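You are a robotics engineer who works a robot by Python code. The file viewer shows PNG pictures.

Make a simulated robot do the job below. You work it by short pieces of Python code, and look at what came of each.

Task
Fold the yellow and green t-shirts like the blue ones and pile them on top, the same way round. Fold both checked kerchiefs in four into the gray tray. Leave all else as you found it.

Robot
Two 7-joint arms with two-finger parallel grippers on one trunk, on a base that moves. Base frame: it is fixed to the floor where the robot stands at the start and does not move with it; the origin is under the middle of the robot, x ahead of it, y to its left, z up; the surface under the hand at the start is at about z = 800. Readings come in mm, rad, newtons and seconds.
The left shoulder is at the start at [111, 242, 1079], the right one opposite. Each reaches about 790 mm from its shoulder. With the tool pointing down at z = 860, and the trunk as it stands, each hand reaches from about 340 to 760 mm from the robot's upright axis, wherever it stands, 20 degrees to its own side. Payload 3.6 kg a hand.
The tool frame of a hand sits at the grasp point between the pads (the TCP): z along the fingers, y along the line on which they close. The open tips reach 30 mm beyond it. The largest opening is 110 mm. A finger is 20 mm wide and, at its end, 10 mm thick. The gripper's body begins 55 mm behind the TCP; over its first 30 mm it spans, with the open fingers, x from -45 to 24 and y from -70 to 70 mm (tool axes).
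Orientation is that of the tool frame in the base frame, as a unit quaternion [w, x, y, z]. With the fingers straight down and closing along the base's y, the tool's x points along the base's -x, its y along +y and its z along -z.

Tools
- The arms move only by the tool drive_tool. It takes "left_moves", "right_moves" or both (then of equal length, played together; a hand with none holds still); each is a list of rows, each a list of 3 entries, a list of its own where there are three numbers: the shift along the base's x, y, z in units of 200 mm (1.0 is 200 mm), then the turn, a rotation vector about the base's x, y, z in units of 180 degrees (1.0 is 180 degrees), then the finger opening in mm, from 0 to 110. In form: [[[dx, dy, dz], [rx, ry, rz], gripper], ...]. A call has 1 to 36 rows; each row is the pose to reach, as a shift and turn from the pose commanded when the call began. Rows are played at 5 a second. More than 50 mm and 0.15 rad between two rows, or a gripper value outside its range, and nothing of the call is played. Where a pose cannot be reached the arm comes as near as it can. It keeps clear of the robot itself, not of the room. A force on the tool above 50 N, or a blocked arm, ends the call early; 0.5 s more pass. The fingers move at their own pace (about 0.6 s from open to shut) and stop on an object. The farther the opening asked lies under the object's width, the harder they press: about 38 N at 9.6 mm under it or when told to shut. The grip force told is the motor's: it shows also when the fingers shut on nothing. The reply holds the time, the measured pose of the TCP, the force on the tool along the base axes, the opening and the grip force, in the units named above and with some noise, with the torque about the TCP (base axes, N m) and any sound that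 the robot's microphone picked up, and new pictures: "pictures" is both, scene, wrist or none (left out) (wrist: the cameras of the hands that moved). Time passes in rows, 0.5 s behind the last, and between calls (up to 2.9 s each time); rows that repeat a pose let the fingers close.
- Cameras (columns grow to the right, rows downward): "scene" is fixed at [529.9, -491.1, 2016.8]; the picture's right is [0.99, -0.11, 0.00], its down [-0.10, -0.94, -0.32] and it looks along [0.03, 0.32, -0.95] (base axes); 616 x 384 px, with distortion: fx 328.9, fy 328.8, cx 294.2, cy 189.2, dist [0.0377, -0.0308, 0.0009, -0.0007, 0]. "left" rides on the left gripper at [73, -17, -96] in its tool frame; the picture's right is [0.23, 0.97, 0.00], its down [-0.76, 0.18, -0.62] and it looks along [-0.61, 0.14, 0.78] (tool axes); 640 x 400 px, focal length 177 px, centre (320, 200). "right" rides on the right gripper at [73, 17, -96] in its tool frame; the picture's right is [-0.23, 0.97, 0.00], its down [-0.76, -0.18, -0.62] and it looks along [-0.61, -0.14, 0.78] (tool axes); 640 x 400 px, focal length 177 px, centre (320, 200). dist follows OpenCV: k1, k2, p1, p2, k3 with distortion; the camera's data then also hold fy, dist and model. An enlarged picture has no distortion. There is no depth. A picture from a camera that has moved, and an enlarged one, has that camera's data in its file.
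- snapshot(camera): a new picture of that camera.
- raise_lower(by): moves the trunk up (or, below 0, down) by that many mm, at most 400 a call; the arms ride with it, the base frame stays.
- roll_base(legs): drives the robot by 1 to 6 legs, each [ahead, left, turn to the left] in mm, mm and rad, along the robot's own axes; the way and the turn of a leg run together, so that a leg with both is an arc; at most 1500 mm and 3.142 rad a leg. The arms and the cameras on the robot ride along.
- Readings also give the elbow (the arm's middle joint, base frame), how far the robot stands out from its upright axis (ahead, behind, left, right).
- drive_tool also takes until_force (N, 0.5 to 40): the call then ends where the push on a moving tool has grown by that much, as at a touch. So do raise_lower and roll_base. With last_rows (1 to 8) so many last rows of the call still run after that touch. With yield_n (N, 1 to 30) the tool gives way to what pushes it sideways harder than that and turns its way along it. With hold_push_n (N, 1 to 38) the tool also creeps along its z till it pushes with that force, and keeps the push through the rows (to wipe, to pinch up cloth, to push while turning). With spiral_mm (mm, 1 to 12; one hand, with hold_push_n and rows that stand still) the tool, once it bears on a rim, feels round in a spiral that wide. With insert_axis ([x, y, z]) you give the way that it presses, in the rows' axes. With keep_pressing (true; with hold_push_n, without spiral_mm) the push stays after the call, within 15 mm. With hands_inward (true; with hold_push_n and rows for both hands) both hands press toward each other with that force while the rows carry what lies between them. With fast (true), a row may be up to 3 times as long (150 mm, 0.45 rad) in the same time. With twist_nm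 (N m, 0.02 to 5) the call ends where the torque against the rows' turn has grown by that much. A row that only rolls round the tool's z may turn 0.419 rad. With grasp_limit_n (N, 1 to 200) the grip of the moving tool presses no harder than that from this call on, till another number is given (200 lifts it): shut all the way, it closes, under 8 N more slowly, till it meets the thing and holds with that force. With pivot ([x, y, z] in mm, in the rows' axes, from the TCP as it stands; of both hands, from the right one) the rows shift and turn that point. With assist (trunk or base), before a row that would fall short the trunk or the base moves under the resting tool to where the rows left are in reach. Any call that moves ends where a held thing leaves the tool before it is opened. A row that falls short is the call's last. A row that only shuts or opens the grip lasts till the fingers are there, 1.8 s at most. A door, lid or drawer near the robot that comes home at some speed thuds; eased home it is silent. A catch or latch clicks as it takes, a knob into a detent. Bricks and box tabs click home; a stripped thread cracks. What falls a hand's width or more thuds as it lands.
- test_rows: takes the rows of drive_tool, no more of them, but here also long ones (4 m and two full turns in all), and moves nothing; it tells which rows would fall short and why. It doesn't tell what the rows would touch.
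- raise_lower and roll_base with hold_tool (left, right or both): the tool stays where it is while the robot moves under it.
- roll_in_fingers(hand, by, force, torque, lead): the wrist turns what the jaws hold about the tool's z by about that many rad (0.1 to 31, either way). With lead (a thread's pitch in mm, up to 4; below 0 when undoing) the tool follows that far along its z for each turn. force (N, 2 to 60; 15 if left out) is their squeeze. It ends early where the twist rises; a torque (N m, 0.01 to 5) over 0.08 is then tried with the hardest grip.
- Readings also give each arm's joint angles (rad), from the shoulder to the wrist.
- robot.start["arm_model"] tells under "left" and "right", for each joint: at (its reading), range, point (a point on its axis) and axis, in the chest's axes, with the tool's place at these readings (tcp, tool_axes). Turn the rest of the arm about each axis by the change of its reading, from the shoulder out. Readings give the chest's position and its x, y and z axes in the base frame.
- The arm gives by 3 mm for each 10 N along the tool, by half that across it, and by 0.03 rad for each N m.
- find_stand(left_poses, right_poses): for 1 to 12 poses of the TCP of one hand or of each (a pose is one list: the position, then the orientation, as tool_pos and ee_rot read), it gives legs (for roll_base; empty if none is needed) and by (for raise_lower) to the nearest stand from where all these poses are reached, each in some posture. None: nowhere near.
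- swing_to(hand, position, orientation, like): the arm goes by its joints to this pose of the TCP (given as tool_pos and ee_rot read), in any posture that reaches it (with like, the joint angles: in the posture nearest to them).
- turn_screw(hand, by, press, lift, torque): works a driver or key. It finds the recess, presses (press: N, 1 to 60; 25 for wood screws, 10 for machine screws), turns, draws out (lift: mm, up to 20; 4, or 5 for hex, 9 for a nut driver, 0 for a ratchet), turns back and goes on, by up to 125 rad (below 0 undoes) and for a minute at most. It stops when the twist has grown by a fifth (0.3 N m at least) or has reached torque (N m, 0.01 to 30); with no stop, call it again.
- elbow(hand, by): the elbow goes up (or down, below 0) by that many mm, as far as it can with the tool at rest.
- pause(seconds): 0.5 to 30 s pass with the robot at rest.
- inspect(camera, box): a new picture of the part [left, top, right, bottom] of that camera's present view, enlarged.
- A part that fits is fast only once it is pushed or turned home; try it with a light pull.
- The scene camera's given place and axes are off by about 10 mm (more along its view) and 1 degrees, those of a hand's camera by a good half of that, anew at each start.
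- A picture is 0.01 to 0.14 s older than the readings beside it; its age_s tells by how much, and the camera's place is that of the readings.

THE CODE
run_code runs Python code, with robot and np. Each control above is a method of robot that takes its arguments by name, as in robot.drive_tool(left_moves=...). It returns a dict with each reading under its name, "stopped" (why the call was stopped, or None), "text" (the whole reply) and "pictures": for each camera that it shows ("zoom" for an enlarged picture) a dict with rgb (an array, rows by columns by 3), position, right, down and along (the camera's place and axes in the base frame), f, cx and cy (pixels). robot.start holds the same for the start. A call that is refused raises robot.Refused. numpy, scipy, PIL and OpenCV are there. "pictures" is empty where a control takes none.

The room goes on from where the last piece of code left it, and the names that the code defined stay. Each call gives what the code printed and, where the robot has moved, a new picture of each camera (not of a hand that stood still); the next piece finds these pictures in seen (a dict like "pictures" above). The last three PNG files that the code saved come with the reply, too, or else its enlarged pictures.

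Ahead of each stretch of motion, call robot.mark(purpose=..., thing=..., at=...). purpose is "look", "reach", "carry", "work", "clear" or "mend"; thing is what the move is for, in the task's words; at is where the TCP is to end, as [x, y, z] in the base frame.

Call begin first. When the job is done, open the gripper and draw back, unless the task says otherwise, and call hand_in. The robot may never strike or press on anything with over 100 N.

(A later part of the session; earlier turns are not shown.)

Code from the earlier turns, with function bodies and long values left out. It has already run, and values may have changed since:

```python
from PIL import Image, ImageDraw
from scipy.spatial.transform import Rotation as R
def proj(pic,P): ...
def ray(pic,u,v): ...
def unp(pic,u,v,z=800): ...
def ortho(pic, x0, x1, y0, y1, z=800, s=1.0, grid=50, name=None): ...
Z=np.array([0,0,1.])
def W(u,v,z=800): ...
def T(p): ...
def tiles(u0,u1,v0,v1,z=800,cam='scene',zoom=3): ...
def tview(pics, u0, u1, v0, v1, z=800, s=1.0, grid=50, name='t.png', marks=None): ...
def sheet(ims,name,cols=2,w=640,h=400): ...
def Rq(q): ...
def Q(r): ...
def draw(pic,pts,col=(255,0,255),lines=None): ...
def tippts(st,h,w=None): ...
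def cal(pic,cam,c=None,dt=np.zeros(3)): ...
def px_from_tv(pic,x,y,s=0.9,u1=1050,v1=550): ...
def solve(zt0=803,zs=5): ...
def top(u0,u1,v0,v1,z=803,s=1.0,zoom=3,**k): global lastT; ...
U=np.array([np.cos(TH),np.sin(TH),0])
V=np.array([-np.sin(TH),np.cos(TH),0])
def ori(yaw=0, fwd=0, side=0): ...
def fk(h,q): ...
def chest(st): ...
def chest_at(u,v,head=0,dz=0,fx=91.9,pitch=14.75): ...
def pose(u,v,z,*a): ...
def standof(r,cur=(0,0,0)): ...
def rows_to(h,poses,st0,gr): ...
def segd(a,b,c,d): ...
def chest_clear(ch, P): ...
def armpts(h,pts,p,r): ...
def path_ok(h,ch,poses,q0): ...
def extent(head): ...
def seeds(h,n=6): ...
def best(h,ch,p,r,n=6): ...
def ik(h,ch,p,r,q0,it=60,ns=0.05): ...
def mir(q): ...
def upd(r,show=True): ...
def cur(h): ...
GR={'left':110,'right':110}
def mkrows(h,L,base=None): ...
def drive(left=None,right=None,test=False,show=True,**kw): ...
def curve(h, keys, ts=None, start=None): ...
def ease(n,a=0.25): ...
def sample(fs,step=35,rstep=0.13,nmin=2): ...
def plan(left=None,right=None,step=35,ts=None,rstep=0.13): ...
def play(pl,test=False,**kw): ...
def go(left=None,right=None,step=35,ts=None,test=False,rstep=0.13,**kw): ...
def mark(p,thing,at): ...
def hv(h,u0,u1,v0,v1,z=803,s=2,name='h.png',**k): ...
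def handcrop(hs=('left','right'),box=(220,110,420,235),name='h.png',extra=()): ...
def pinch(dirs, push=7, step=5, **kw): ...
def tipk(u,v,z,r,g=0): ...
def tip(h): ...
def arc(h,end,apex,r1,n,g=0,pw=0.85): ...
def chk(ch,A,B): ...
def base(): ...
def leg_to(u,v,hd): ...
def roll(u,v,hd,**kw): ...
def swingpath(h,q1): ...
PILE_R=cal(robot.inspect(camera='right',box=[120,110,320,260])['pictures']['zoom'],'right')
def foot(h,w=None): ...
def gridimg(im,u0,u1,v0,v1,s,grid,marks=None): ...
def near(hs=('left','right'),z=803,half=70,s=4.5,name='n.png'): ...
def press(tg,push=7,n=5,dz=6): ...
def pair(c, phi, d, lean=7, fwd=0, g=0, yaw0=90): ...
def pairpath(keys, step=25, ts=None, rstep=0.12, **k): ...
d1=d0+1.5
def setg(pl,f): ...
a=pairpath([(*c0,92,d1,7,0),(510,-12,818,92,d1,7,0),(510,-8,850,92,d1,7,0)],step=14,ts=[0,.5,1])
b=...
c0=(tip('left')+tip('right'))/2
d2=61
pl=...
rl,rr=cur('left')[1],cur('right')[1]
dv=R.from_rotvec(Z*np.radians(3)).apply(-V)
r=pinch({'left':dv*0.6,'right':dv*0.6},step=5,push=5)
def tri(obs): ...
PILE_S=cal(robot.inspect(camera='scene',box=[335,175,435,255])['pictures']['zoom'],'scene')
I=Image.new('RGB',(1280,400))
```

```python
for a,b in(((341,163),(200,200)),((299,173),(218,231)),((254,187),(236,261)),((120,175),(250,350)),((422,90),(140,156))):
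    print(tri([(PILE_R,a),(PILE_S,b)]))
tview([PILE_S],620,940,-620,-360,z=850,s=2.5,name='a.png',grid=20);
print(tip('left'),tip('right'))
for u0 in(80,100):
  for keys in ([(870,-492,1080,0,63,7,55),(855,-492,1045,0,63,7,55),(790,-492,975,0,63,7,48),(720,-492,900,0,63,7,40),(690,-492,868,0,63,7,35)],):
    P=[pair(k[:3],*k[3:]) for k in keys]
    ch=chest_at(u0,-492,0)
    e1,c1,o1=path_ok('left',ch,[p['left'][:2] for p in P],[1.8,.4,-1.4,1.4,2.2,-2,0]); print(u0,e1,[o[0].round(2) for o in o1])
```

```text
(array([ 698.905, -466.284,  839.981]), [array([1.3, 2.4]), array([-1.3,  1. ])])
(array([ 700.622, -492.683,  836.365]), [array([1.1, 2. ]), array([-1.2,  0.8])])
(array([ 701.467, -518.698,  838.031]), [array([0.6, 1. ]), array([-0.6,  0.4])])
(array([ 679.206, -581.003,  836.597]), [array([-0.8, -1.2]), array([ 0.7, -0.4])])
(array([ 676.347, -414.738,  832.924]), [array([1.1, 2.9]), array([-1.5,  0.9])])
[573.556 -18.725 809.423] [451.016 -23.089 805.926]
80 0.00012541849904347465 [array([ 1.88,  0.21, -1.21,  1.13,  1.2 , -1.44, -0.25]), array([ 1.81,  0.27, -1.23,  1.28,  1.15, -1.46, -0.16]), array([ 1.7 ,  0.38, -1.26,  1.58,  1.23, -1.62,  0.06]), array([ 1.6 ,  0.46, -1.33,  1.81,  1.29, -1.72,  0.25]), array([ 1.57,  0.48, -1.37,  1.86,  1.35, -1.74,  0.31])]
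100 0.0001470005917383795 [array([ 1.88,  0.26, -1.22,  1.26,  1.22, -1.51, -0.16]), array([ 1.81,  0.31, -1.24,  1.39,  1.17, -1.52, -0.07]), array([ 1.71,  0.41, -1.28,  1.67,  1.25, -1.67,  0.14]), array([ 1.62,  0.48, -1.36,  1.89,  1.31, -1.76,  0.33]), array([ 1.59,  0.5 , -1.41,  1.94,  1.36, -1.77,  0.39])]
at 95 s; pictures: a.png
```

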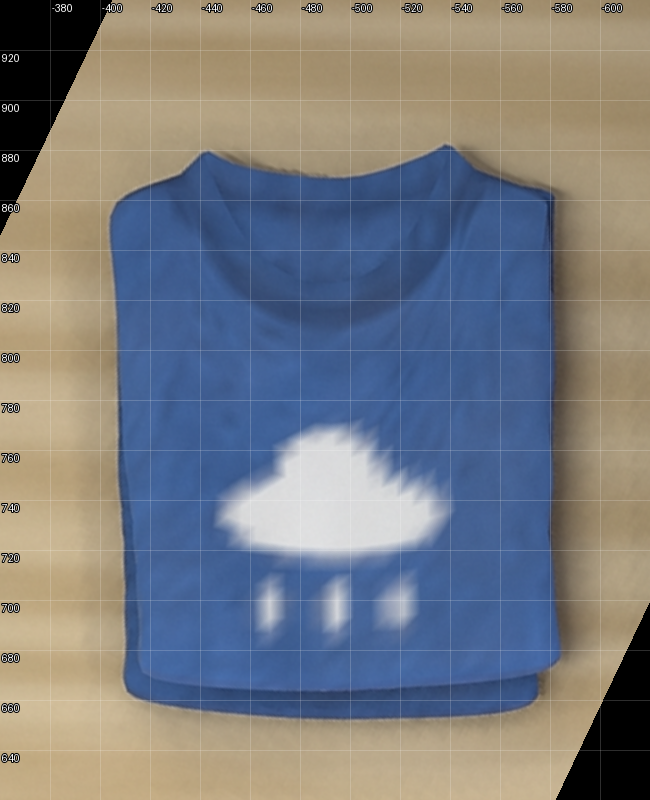

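```python
tl,tr=tip('left'),tip('right'); c0=(tl+tr)/2; d0=np.linalg.norm(tl-tr)/2; ph=np.degrees(np.arctan2(-(tl-tr)[0],(tl-tr)[1])); print(c0,d0,ph)
d1=d0+2
pl=pairpath([(*c0,ph,d0,7,0),(512,-32,870,ph,d1,7,0),(515,-95,985,ph,d1,7,0),(522,-125,1045,-68,d1,7,0),(590,-98,1085,8.4,d1,7,28)],step=27)
print(len(pl['left'])); r=play(pl,test=True)
if 'every row' in r['text']:
    mark('carry','yellow t-shirt',W(680,-494,885)); r=play(pl)
    roll(85,-494,0)
    handcrop(box=(160,70,480,270))
```

```text
[512.286 -20.907 807.675] 61.33354185907043 -87.96034994601293
33
test: every row is in reach
l [ 566.9  -34.5 1109.5] F [ 0.9 -3.6  0.1] open 7.2 g 22.9 q [ 2.48  0.46 -1.75  1.74  2.2  -1.58  0.18]
r [ 586.4 -166.6 1108.6] F [-0.8  3.2 -0.6] open 6.5 g 26.3 q [ 2.18  0.45 -1.38  1.74  2.15 -1.96  0.37]
["left joints allow a turn about the tool's z of: [3.84, -3.316]", "right joints allow a turn about the tool's z of: [3.316, -3.84]"]
l [ 639.6 -433.6 1109.4] F [ 0.4 -3.   0. ] open 7.2 g 22.6 q [ 2.48  0.46 -1.75  1.74  2.2  -1.58  0.18]
r [ 639.1 -566.8 1109.1] F [-0.   3.1 -0.7] open 6.5 g 27.0 q [ 2.19  0.45 -1.38  1.74  2.15 -1.96  0.37]
base [  84.1 -500.8   -0. ] chest [ 177. -500. 1084.]
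at 105 s; pictures: scene, right, left, h.png
```

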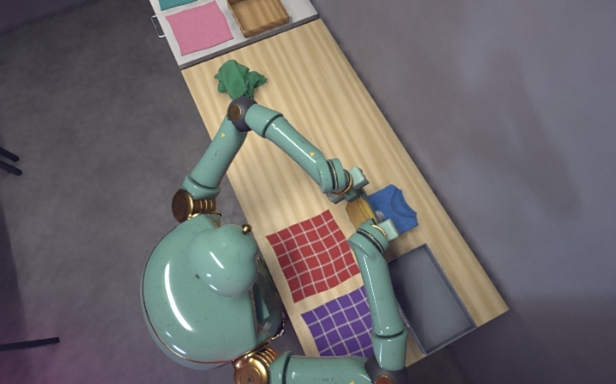

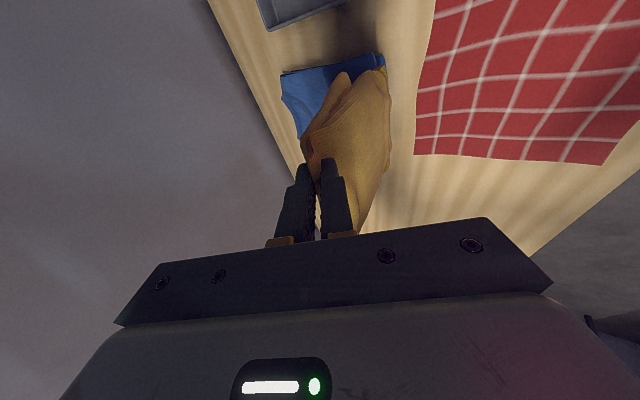

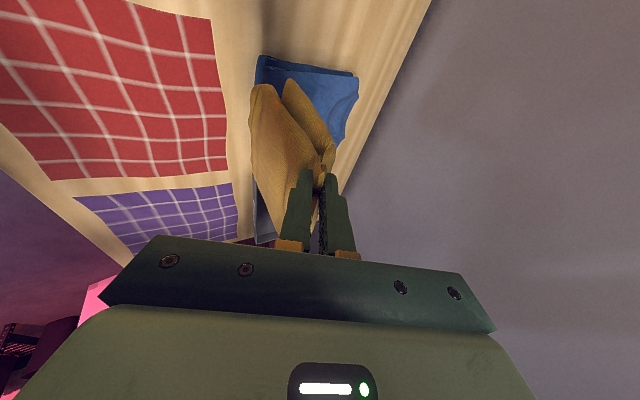

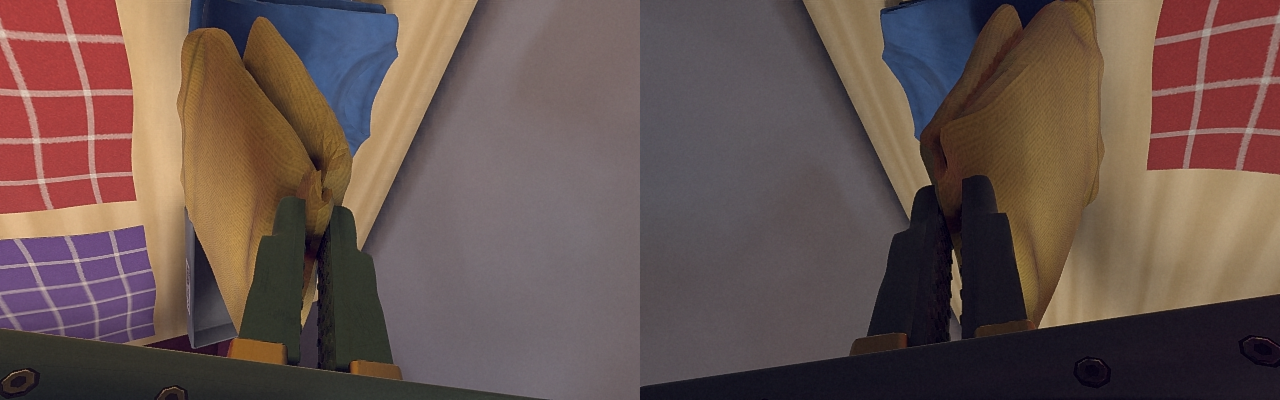

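```python
ims=[]
for h in('left','right'):
    b=(560,940,-680,-320); ims.append(gridimg(tview([cal(robot.snapshot(camera=h)['pictures'][h],h)],*b,842,1.7,name=None),*b,1.7,20))
sheet(ims,'a.png',w=620,h=650)
c0=(tip('left')+tip('right'))/2; print(c0)
vP=-495; d2=d0+0.5
plA=pairpath([(*c0,0,d1,7,28),(800,vP,1088,0,d2,7,44),(878,vP,1078,0,d2,7,50)],step=27)
plB=pairpath([(878,vP,1078,0,d2,7,50),(872,vP,1038,0,d2,7,50),(812,vP,968,0,d2,7,46),(745,vP,902,0,d2,7,40),(694,vP,866,0,d2,7,35)],step=18)
r=play({h:plA[h]+plB[h] for h in plA},test=True)
```

```text
[ 653.382 -500.23  1082.963]
test: every row is in reach
at 105 s; pictures: scene, a.png
```

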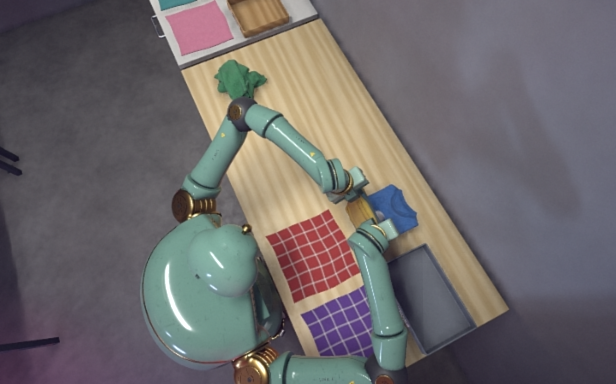

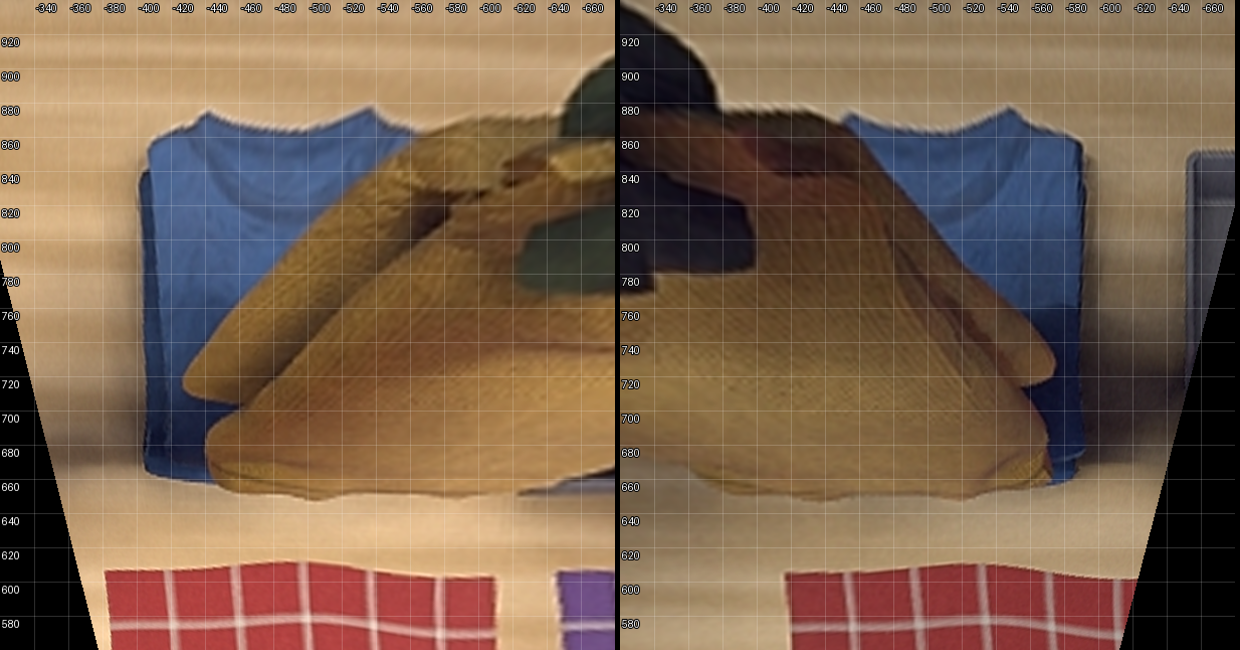

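```python
pl=pairpath([(*c0,0,d1,7,28),(780,vP,1082,0,d2,7,38),(838,vP,1058,0,d2,7,42),(836,vP,1020,0,d2,7,42),(795,vP,962,0,d2,7,42),(742,vP,904,0,d2,7,39),(696,vP,868,0,d2,7,35)],step=20)
print(len(pl['left']));r=play(pl,test=True)
if 'every row' in r['text']:
    mark('carry','yellow t-shirt',pl['left'][-1][0]); r=play(pl)
    top(600,950,-700,-300,s=2.2,z=855,zoom=5,name='a.png'); handcrop(box=(40,40,600,300))
```

```text
32
test: every row is in reach
l [ 678.5 -429.9  892.3] F [ 0.3 -2.5  0. ] open 7.2 g 22.6 q [ 2.03  0.47 -1.92  1.87  1.38 -1.28  0.4 ]
r [ 678.5 -560.7  892.1] F [-0.2  2.1 -0.3] open 6.5 g 26.6 q [ 1.68  0.47 -1.49  1.85  1.36 -1.65  0.34]
["left joints allow a turn about the tool's z of: [3.491, -2.618]", "right joints allow a turn about the tool's z of: [3.491, -3.316]"]
at 112 s; pictures: scene, right, left, a.png, h.png
```

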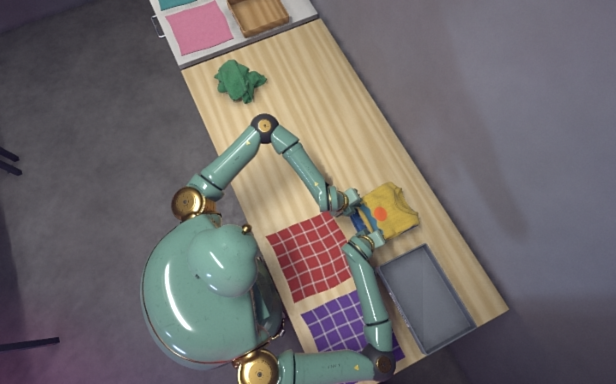

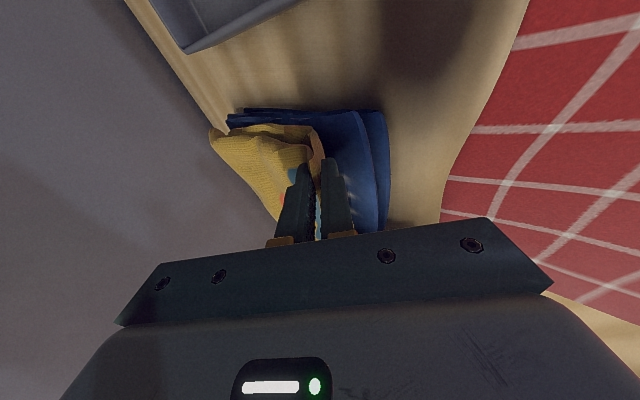

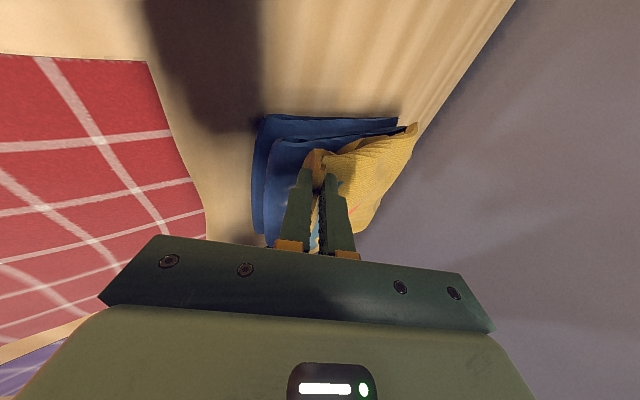

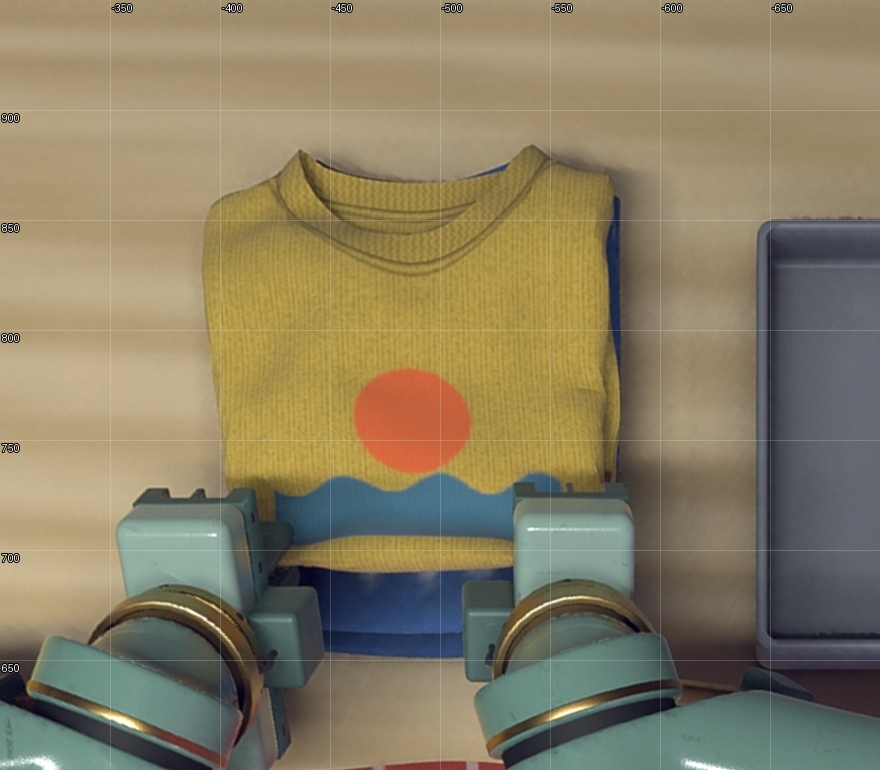

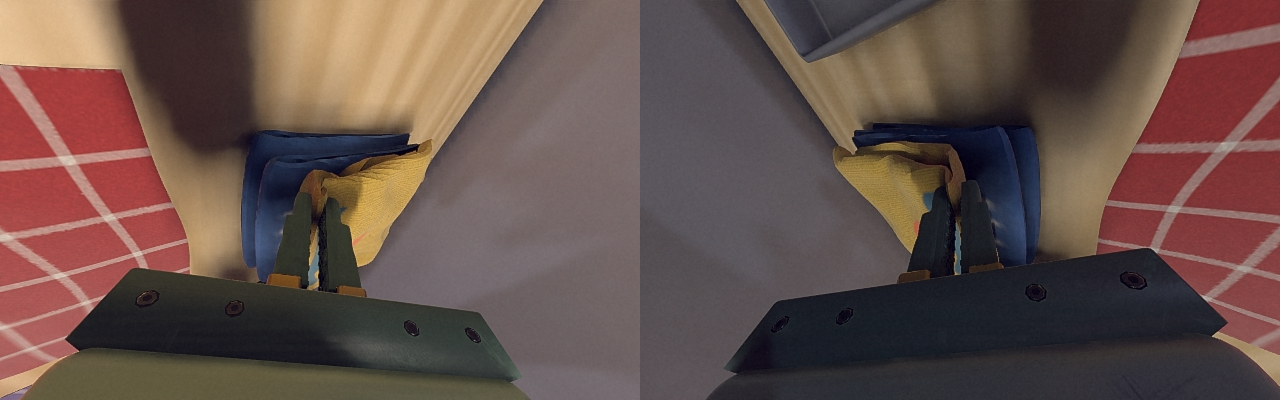

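```python
a=pairpath([(696,vP,868,0,d2,7,35),(685,vP-1,856,0,d2-1,7,38)],step=8)
b=pairpath([(685,vP-1,856,0,d2-1,7,38),(682,vP-1,862,0,d2-1,7,38),(655,vP-1,895,0,d2,7,36)],step=12,ts=[0,.45,1]); setg(b,lambda i,n:min(16+6*i,28))
c=pairpath([(655,vP-1,895,0,d2,7,36),(600,vP,945,0,110,5,20),(570,vP,965,0,170,0,0)],step=40,g=28)
mark('carry','yellow t-shirt',a['left'][-1][0]); play(a)
mark('clear','yellow t-shirt',c['left'][-1][0]); play({h:b[h]+c[h] for h in b})
top(600,950,-700,-300,s=2.2,z=860,zoom=5,name='a.png'); handcrop(box=(0,60,640,300))
```

```text
l [ 666.4 -432.2  880.2] F [ 0.3 -1.3  1.3] open 7.2 g 22.3 q [ 2.02  0.46 -1.96  1.94  1.27 -1.31  0.53]
r [ 666.4 -560.2  880. ] F [-0.1  1.2 -0.3] open 6.5 g 26.7 q [ 1.64  0.49 -1.52  1.92  1.26 -1.66  0.41]
["left joints allow a turn about the tool's z of: [3.84, -2.618]", "right joints allow a turn about the tool's z of: [3.491, -3.84]"]
l [ 570.4 -324.7  994.6] F [ 0.3 -0.4  0.2] open 28.2 g 0.0 q [ 2.39  0.7  -1.93  1.92  2.52 -1.76  0.09]
r [ 569.9 -664.1  995.3] F [ 0.1  0.2 -0.3] open 27.5 g 0.0 q [ 2.08  0.7  -1.54  1.91  2.52 -2.09  0.36]
["left joints allow a turn about the tool's z of: [3.84, -3.316]", "right joints allow a turn about the tool's z of: [3.316, -3.84]"]
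at 117 s; pictures: scene, right, left, a.png, h.png
```

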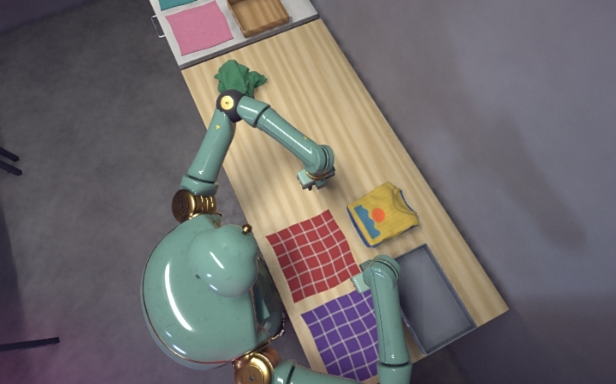

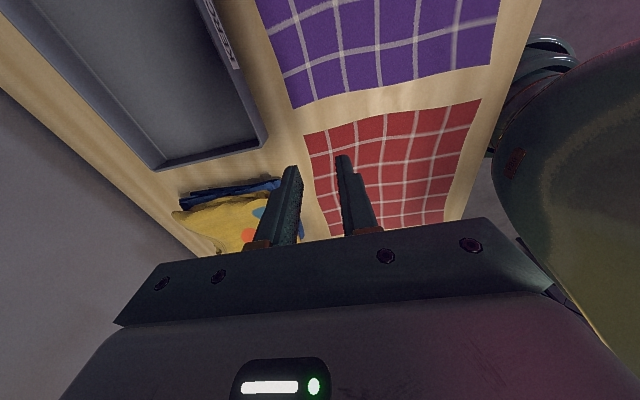

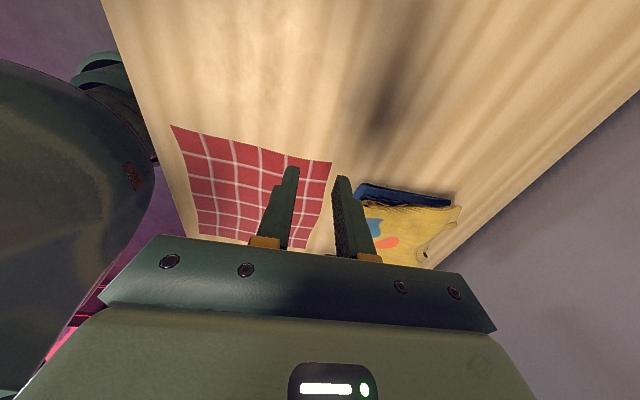

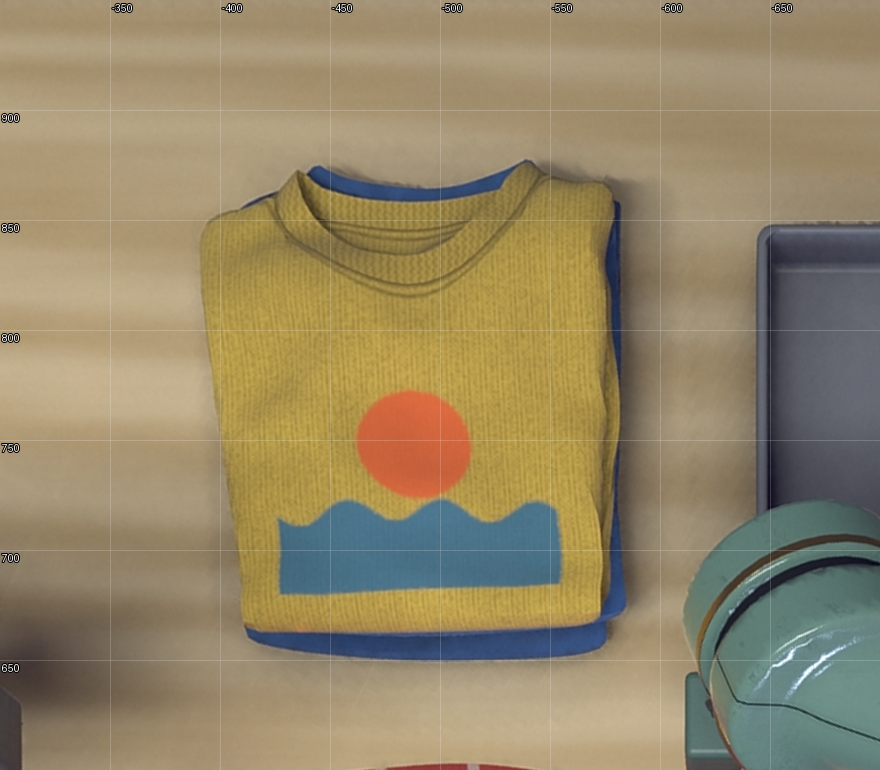

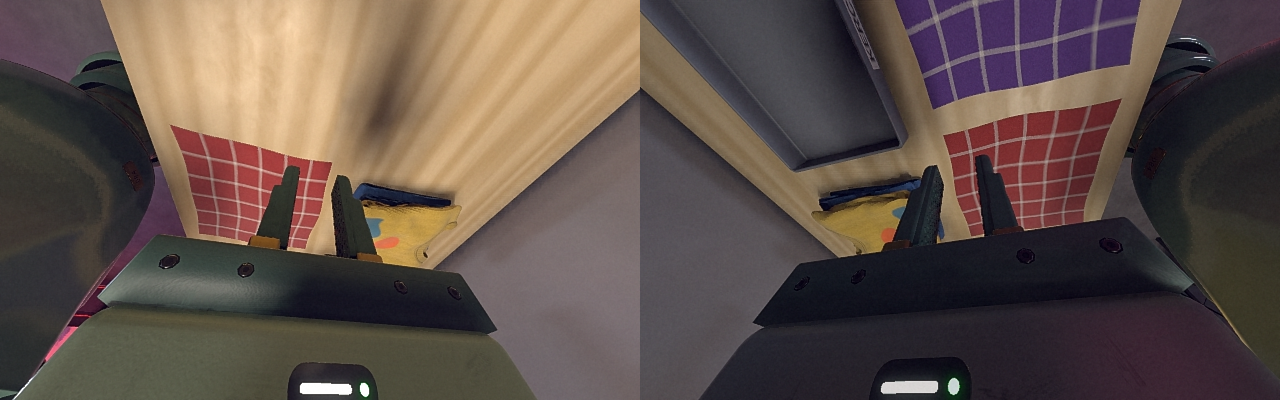

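```python
z1=robot.inspect(camera='left',box=[345,165,475,246])['pictures']['zoom']
z2=robot.inspect(camera='right',box=[165,165,295,246])['pictures']['zoom']
def bright(im,g=0.7,k=1.1):
    im=im['rgb'] if isinstance(im,dict) else im
    return np.clip((im/255.)**g*255*k,0,255).astype(np.uint8)
sheet([bright(z1),bright(z2)],'b.png')
im=top(380,700,130,460,s=3,z=825,zoom=6,name=None)
Image.fromarray(gridimg(bright(im),380,700,130,460,3,20)).save('a.png')
```

```text
at 117 s; pictures: b.png, a.png
```

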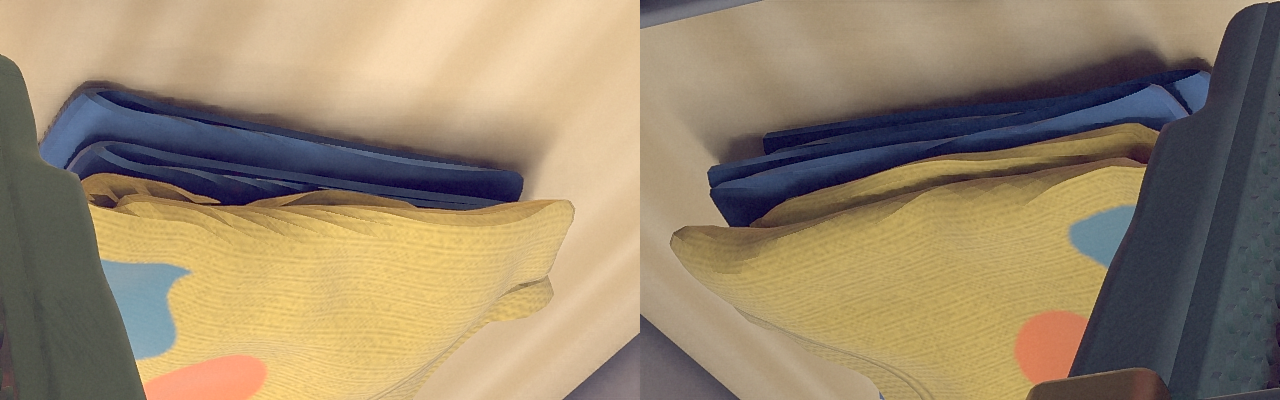

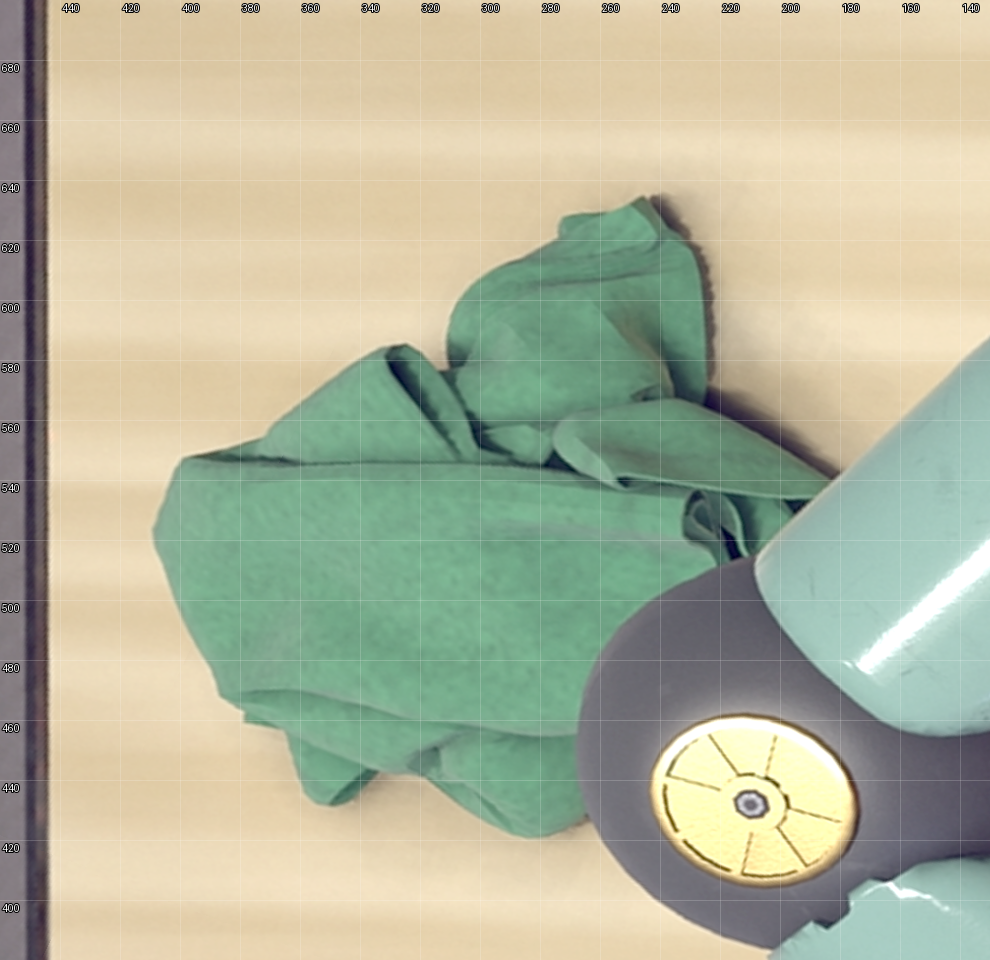

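```python
mark('reach','green t-shirt',W(530,60,990))
roll(55,190,0)
def gtop(u0,u1,v0,v1,z=810,s=2,zoom=5,name='a.png',grid=50,marks=None):
    im=top(u0,u1,v0,v1,s=s,z=z,zoom=zoom,name=None)
    Image.fromarray(gridimg(bright(im,0.75,1.0),u0,u1,v0,v1,s,grid,marks)).save(name)
gtop(380,700,130,460,825,3,6,grid=20)
```

```text
l [546.5 364.  994.1] F [-0.  -0.1  0. ] open 28.2 g 0.0 q [ 2.39  0.7  -1.93  1.92  2.52 -1.76  0.09]
r [543.8  23.5 994.6] F [ 0.   0.  -0.5] open 27.5 g 0.0 q [ 2.08  0.7  -1.54  1.91  2.52 -2.09  0.36]
base [ 59.6 194.4  -0.6] chest [ 152.  191. 1083.]
at 121 s; pictures: scene, right, left, a.png
```

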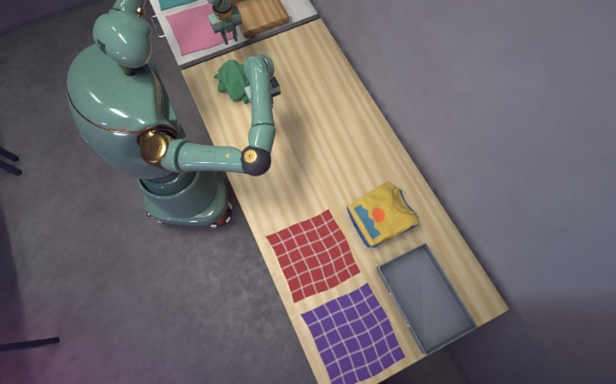

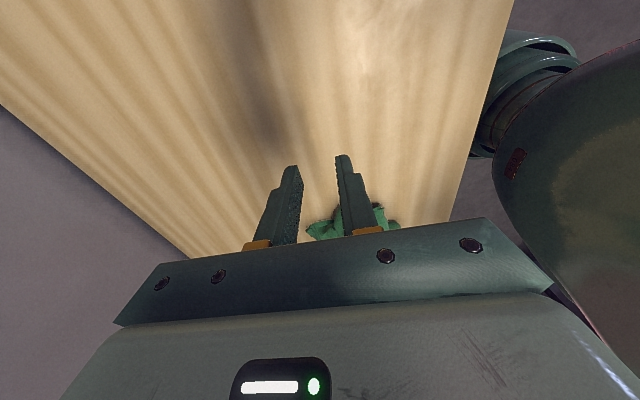

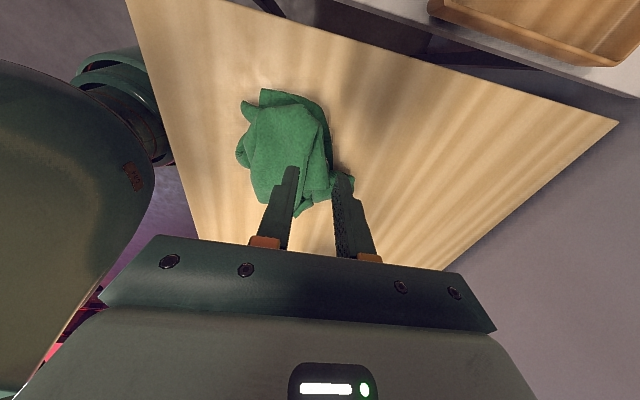

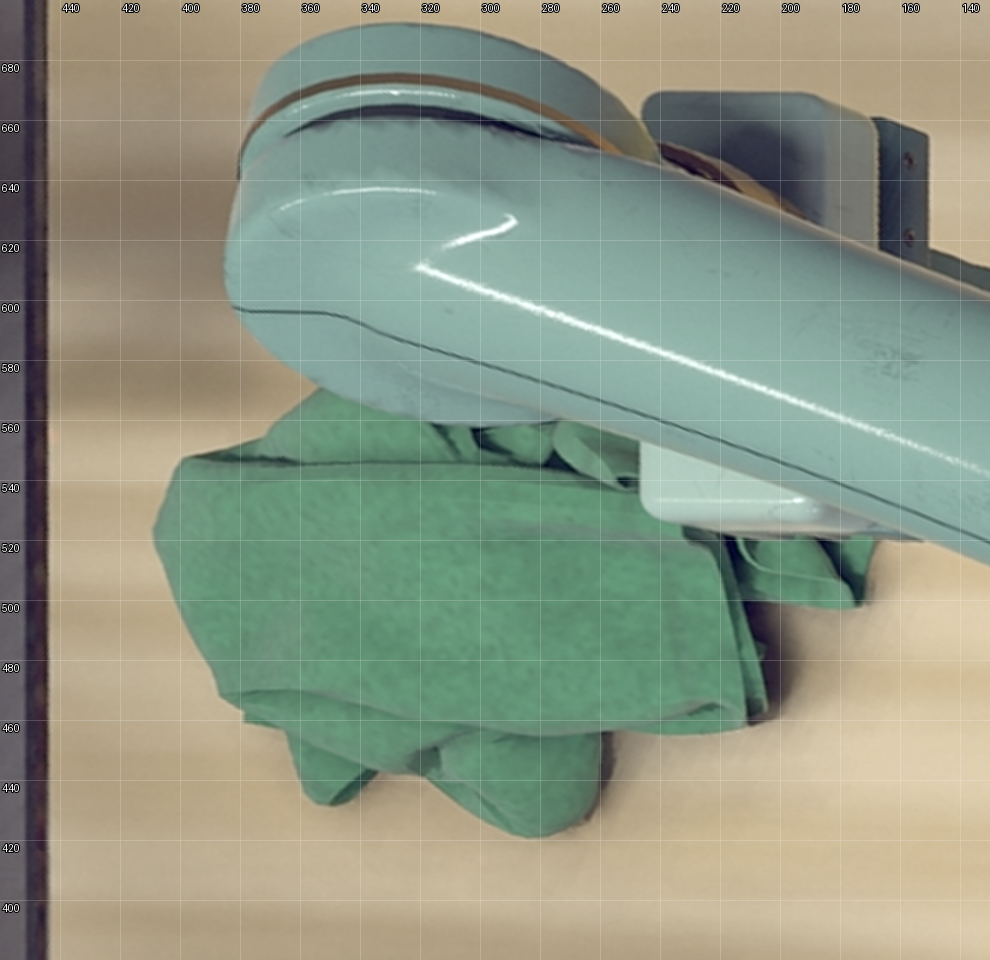

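```python
GL0=cal(robot.inspect(camera='left',box=[200,70,440,220])['pictures']['zoom'],'left')
mark('reach','green t-shirt',W(505,200,925))
r=go(right=[(W(505,200,930),ori(90),100)],step=35)
GR1=cal(robot.inspect(camera='right',box=[190,70,470,245])['pictures']['zoom'],'right')
sheet([bright(GR1)],'a.png',cols=1,w=1280,h=800); sheet([bright(GL0)],'b.png',cols=1,w=1280,h=800)
```

```text
l [546.2 363.7 994.2] F [ 0.1 -0.3 -0.1] open 28.2 g 0.0 q [ 2.39  0.7  -1.93  1.92  2.51 -1.76  0.09]
r [504.5 199.8 929.8] F [-0.6 -0.2  0.1] open 99.5 g 0.0 q [ 1.96  0.2  -1.59  1.79  2.3  -1.88  0.61]
["right joints allow a turn about the tool's z of: [3.142, -4.189]"]
at 123 s; pictures: scene, right, a.png, b.png
```

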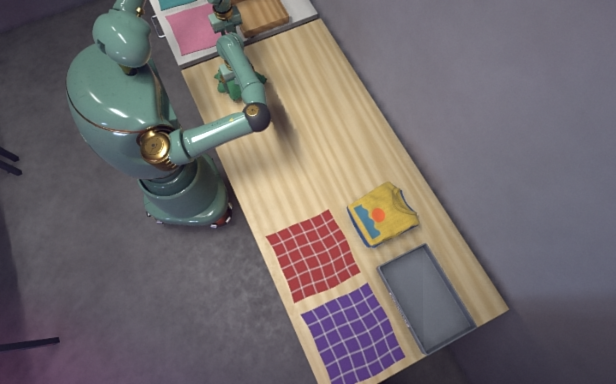

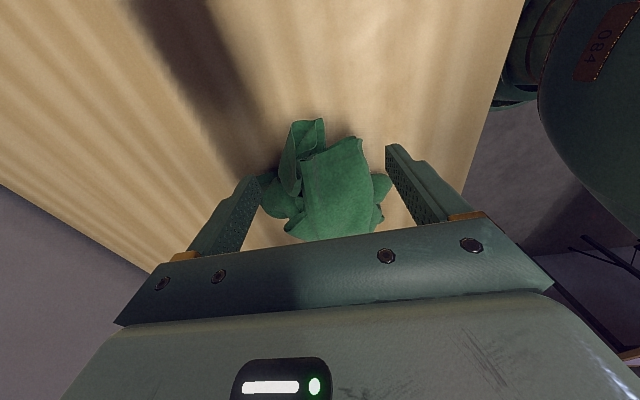

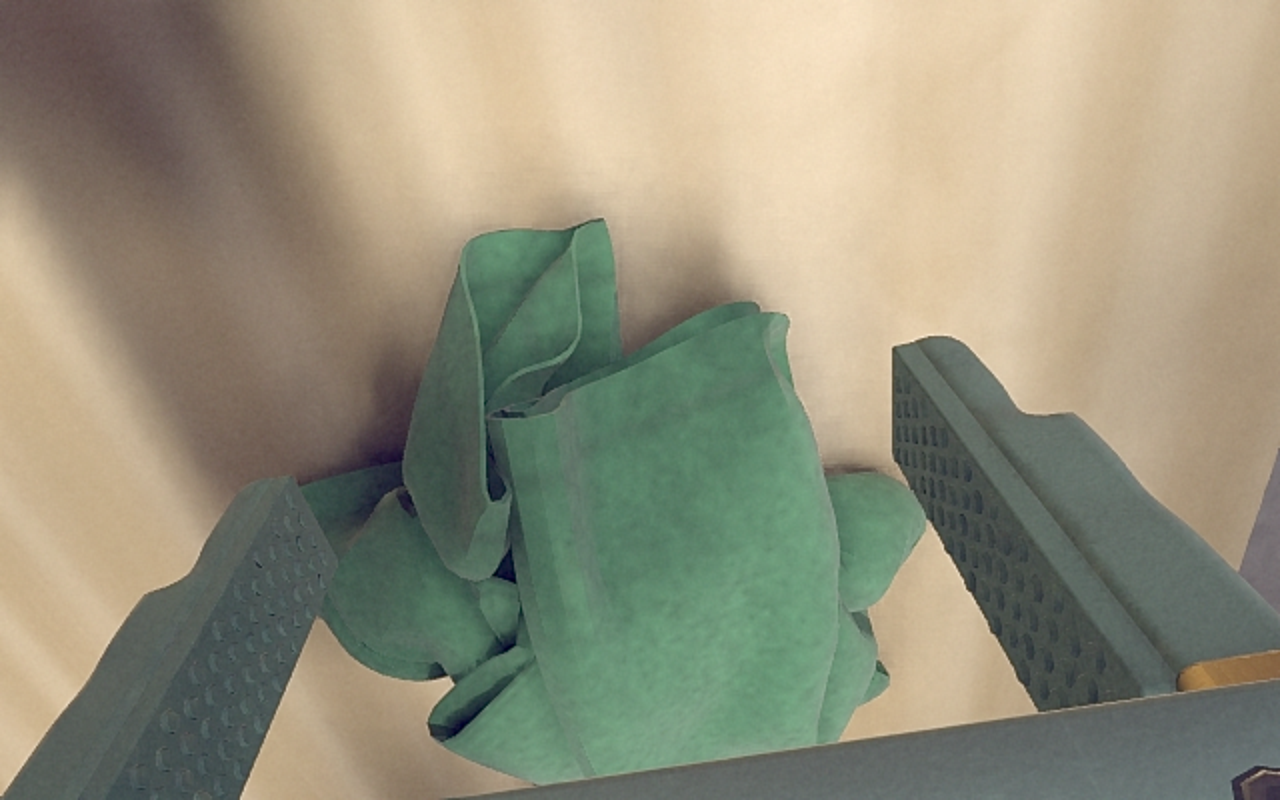

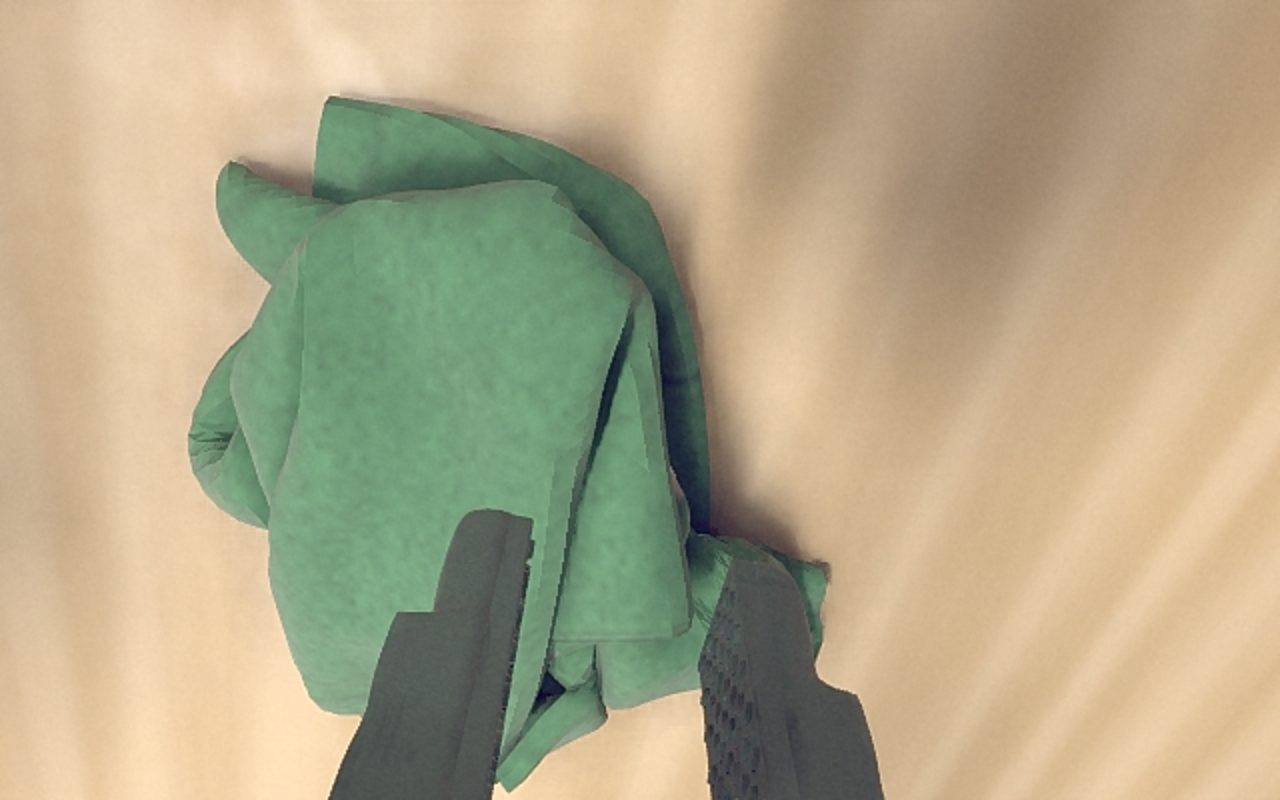

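```python
for nm,px in(('corner',(605,220)),('outerbend',(465,245)),('S',(578,340)),('seam',(622,350))):
    print(nm,[T(unp(GR1,px[0]/2,px[1]/2,z)).round() for z in(803,815,830)])
z=cal(robot.inspect(camera='right',box=[265,108,365,170])['pictures']['zoom'],'right')
sheet([bright(z)],'a.png',cols=1,w=1280,h=800)
b=(430,590,130,290); Image.fromarray(gridimg(bright(tview([GR1],*b,805,4.5,name=None)),*b,4.5,10)).save('b.png')
```

```text
corner [array([498., 185., 803.]), array([497., 182., 815.]), array([497., 179., 830.])]
outerbend [array([535., 183., 803.]), array([532., 180., 815.]), array([529., 176., 830.])]
S [array([512., 214., 803.]), array([511., 209., 815.]), array([509., 204., 830.])]
seam [array([501., 220., 803.]), array([500., 215., 815.]), array([499., 209., 830.])]
at 123 s; pictures: a.png, b.png
```

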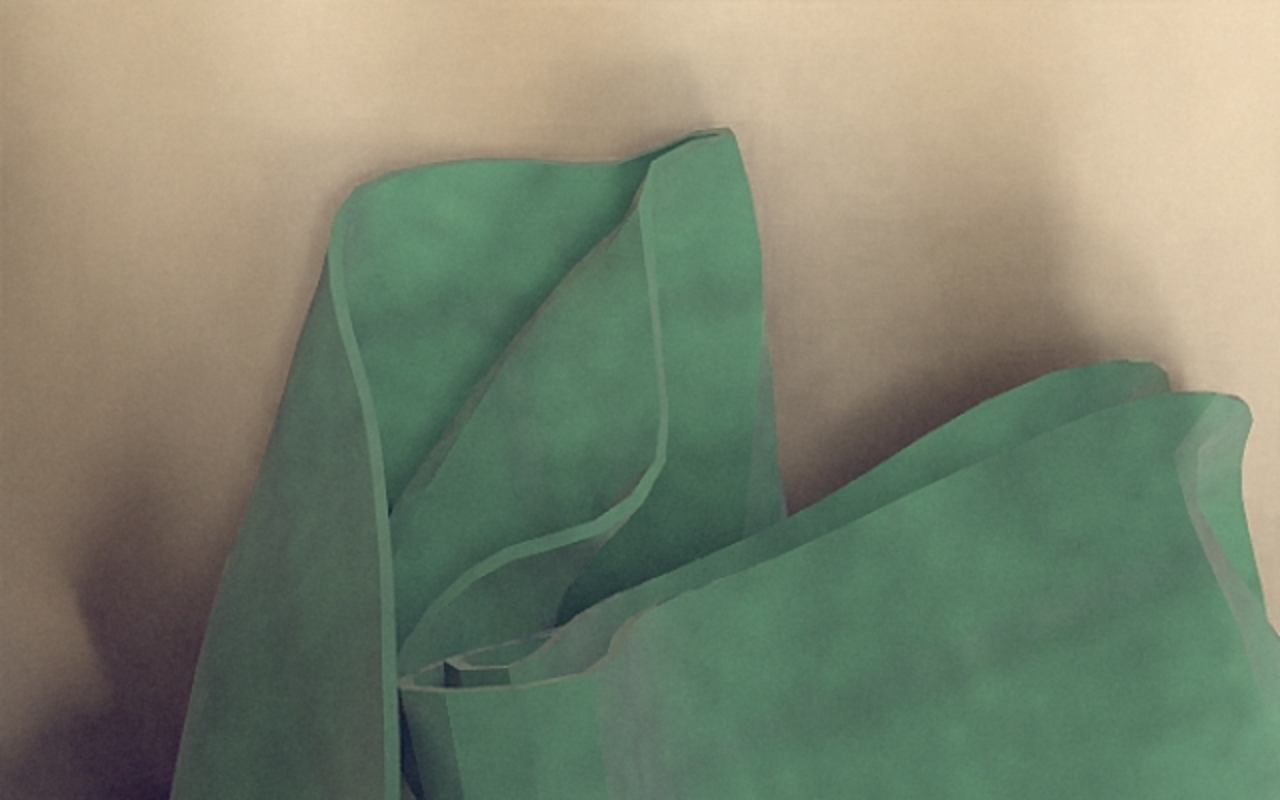

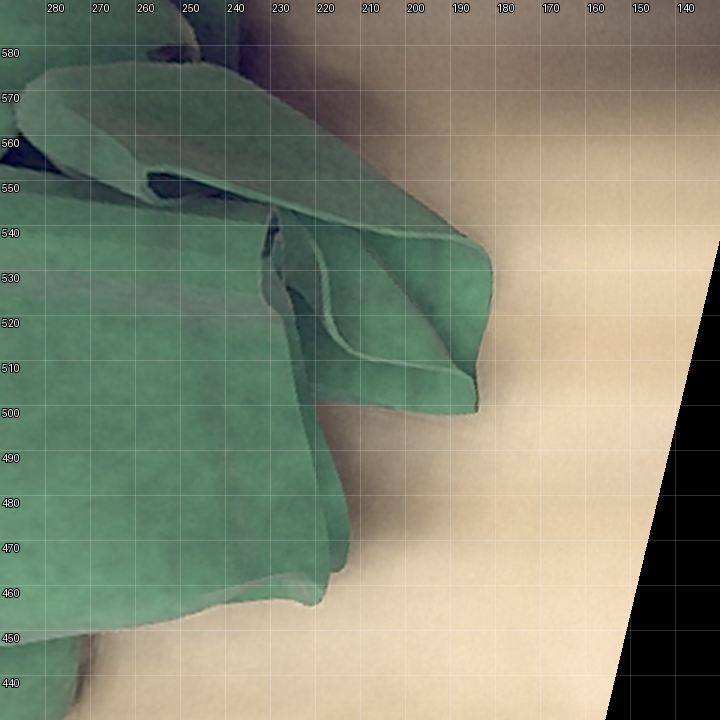

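```python
o=ori(90)
go(right=[tipk(508,194,860,o,45),tipk(508,194,822,o,30)],step=20)
press({'right':(508,194,802,o)},push=6,n=5)
mark('reach','green t-shirt',W(519,194,832))
r=pinch({'right':U*0.8},step=5,push=6)
handcrop(hs=('right',))
```

```text
l [546.1 363.9 994.4] F [ 0.3 -0.1 -0.2] open 28.2 g 0.1 q [ 2.39  0.7  -1.93  1.92  2.51 -1.76  0.09]
r [507.5 193.8 852.2] F [-0.3 -0.1 -0.2] open 29.8 g 0.0 q [ 1.79  0.22 -1.65  1.79  2.08 -1.8   0.56]
["right joints allow a turn about the tool's z of: [3.316, -4.014]"]
l [545.9 363.8 994.2] F [ 0.4 -0.4 -0.2] open 28.2 g 0.2 q [ 2.39  0.7  -1.93  1.92  2.51 -1.75  0.09]
r [508.4 194.3 830.4] F [-0.6  0.7  5.7] open 29.8 g 0.1 q [ 1.75  0.21 -1.67  1.78  2.01 -1.78  0.56]
["right joints allow a turn about the tool's z of: [3.316, -4.014]"]
l [545.9 363.7 994.2] F [ 0.1 -0.  -0.1] open 28.2 g 0.0 q [ 2.39  0.7  -1.93  1.92  2.51 -1.76  0.09]
r [518.7 194.9 830.7] F [-1.4 -0.1  4.8] open 2.8 g 38.2 q [ 1.74  0.21 -1.66  1.74  2.02 -1.78  0.52]
["right joints allow a turn about the tool's z of: [3.316, -4.014]"]
at 128 s; pictures: scene, right, h.png
```

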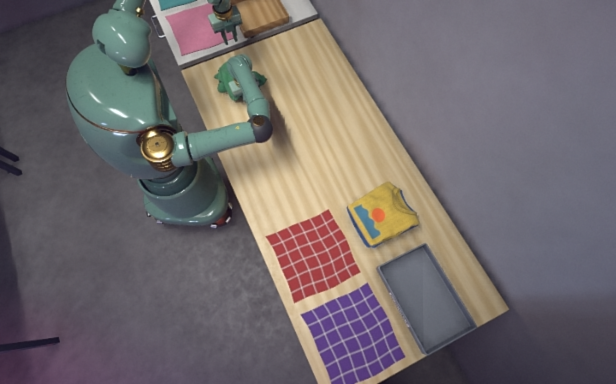

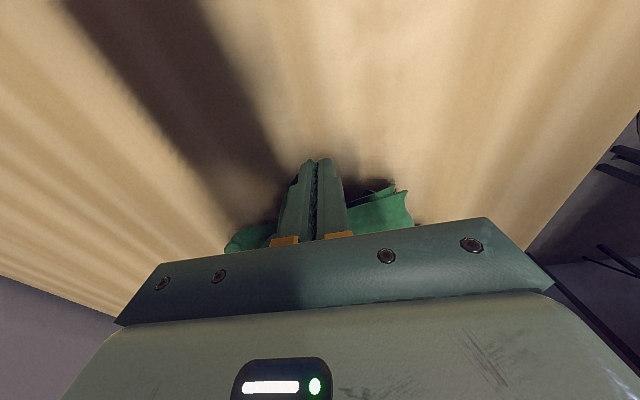

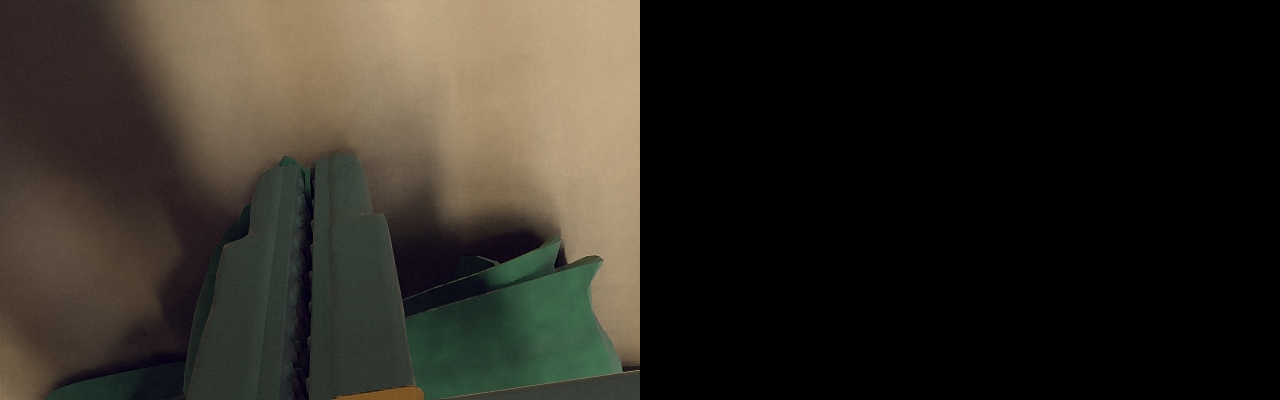

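```python
pl=plan(right=[tipk(519,170,890,ori(90,0,5)),tipk(520,115,1100,ori(90,0,30)),tipk(520,90,1370,ori(90,0,60))],
        left=[tipk(542,365,972,ori(-90,0,-8),35),tipk(532,360,1000,ori(-90,0,-35),50),tipk(520,335,1030,ori(-90,0,-68),70)],ts=[.18,.55,1],step=32)
r=play(pl,test=True)
if 'every row' in r['text']:
    mark('work','green t-shirt',pl['right'][-1][0]); r=play(pl)
    z=robot.inspect(camera='scene',box=[170,0,330,130])['pictures']['zoom']
    sheet([bright(z),bright(robot.snapshot(camera='left')['pictures']['left'])],'a.png',w=800,h=600)
```

```text
test: right hand would fall short: row 18, 19, 20, 21 (row 18: joint 5 at its end (1 is at the shoulder); short by 22.0 mm and 0.035 rad; another posture of the arm reaches the last pose; with assist the robot looks for a place from which the rows are in reach)
at 128 s; pictures: scene
```

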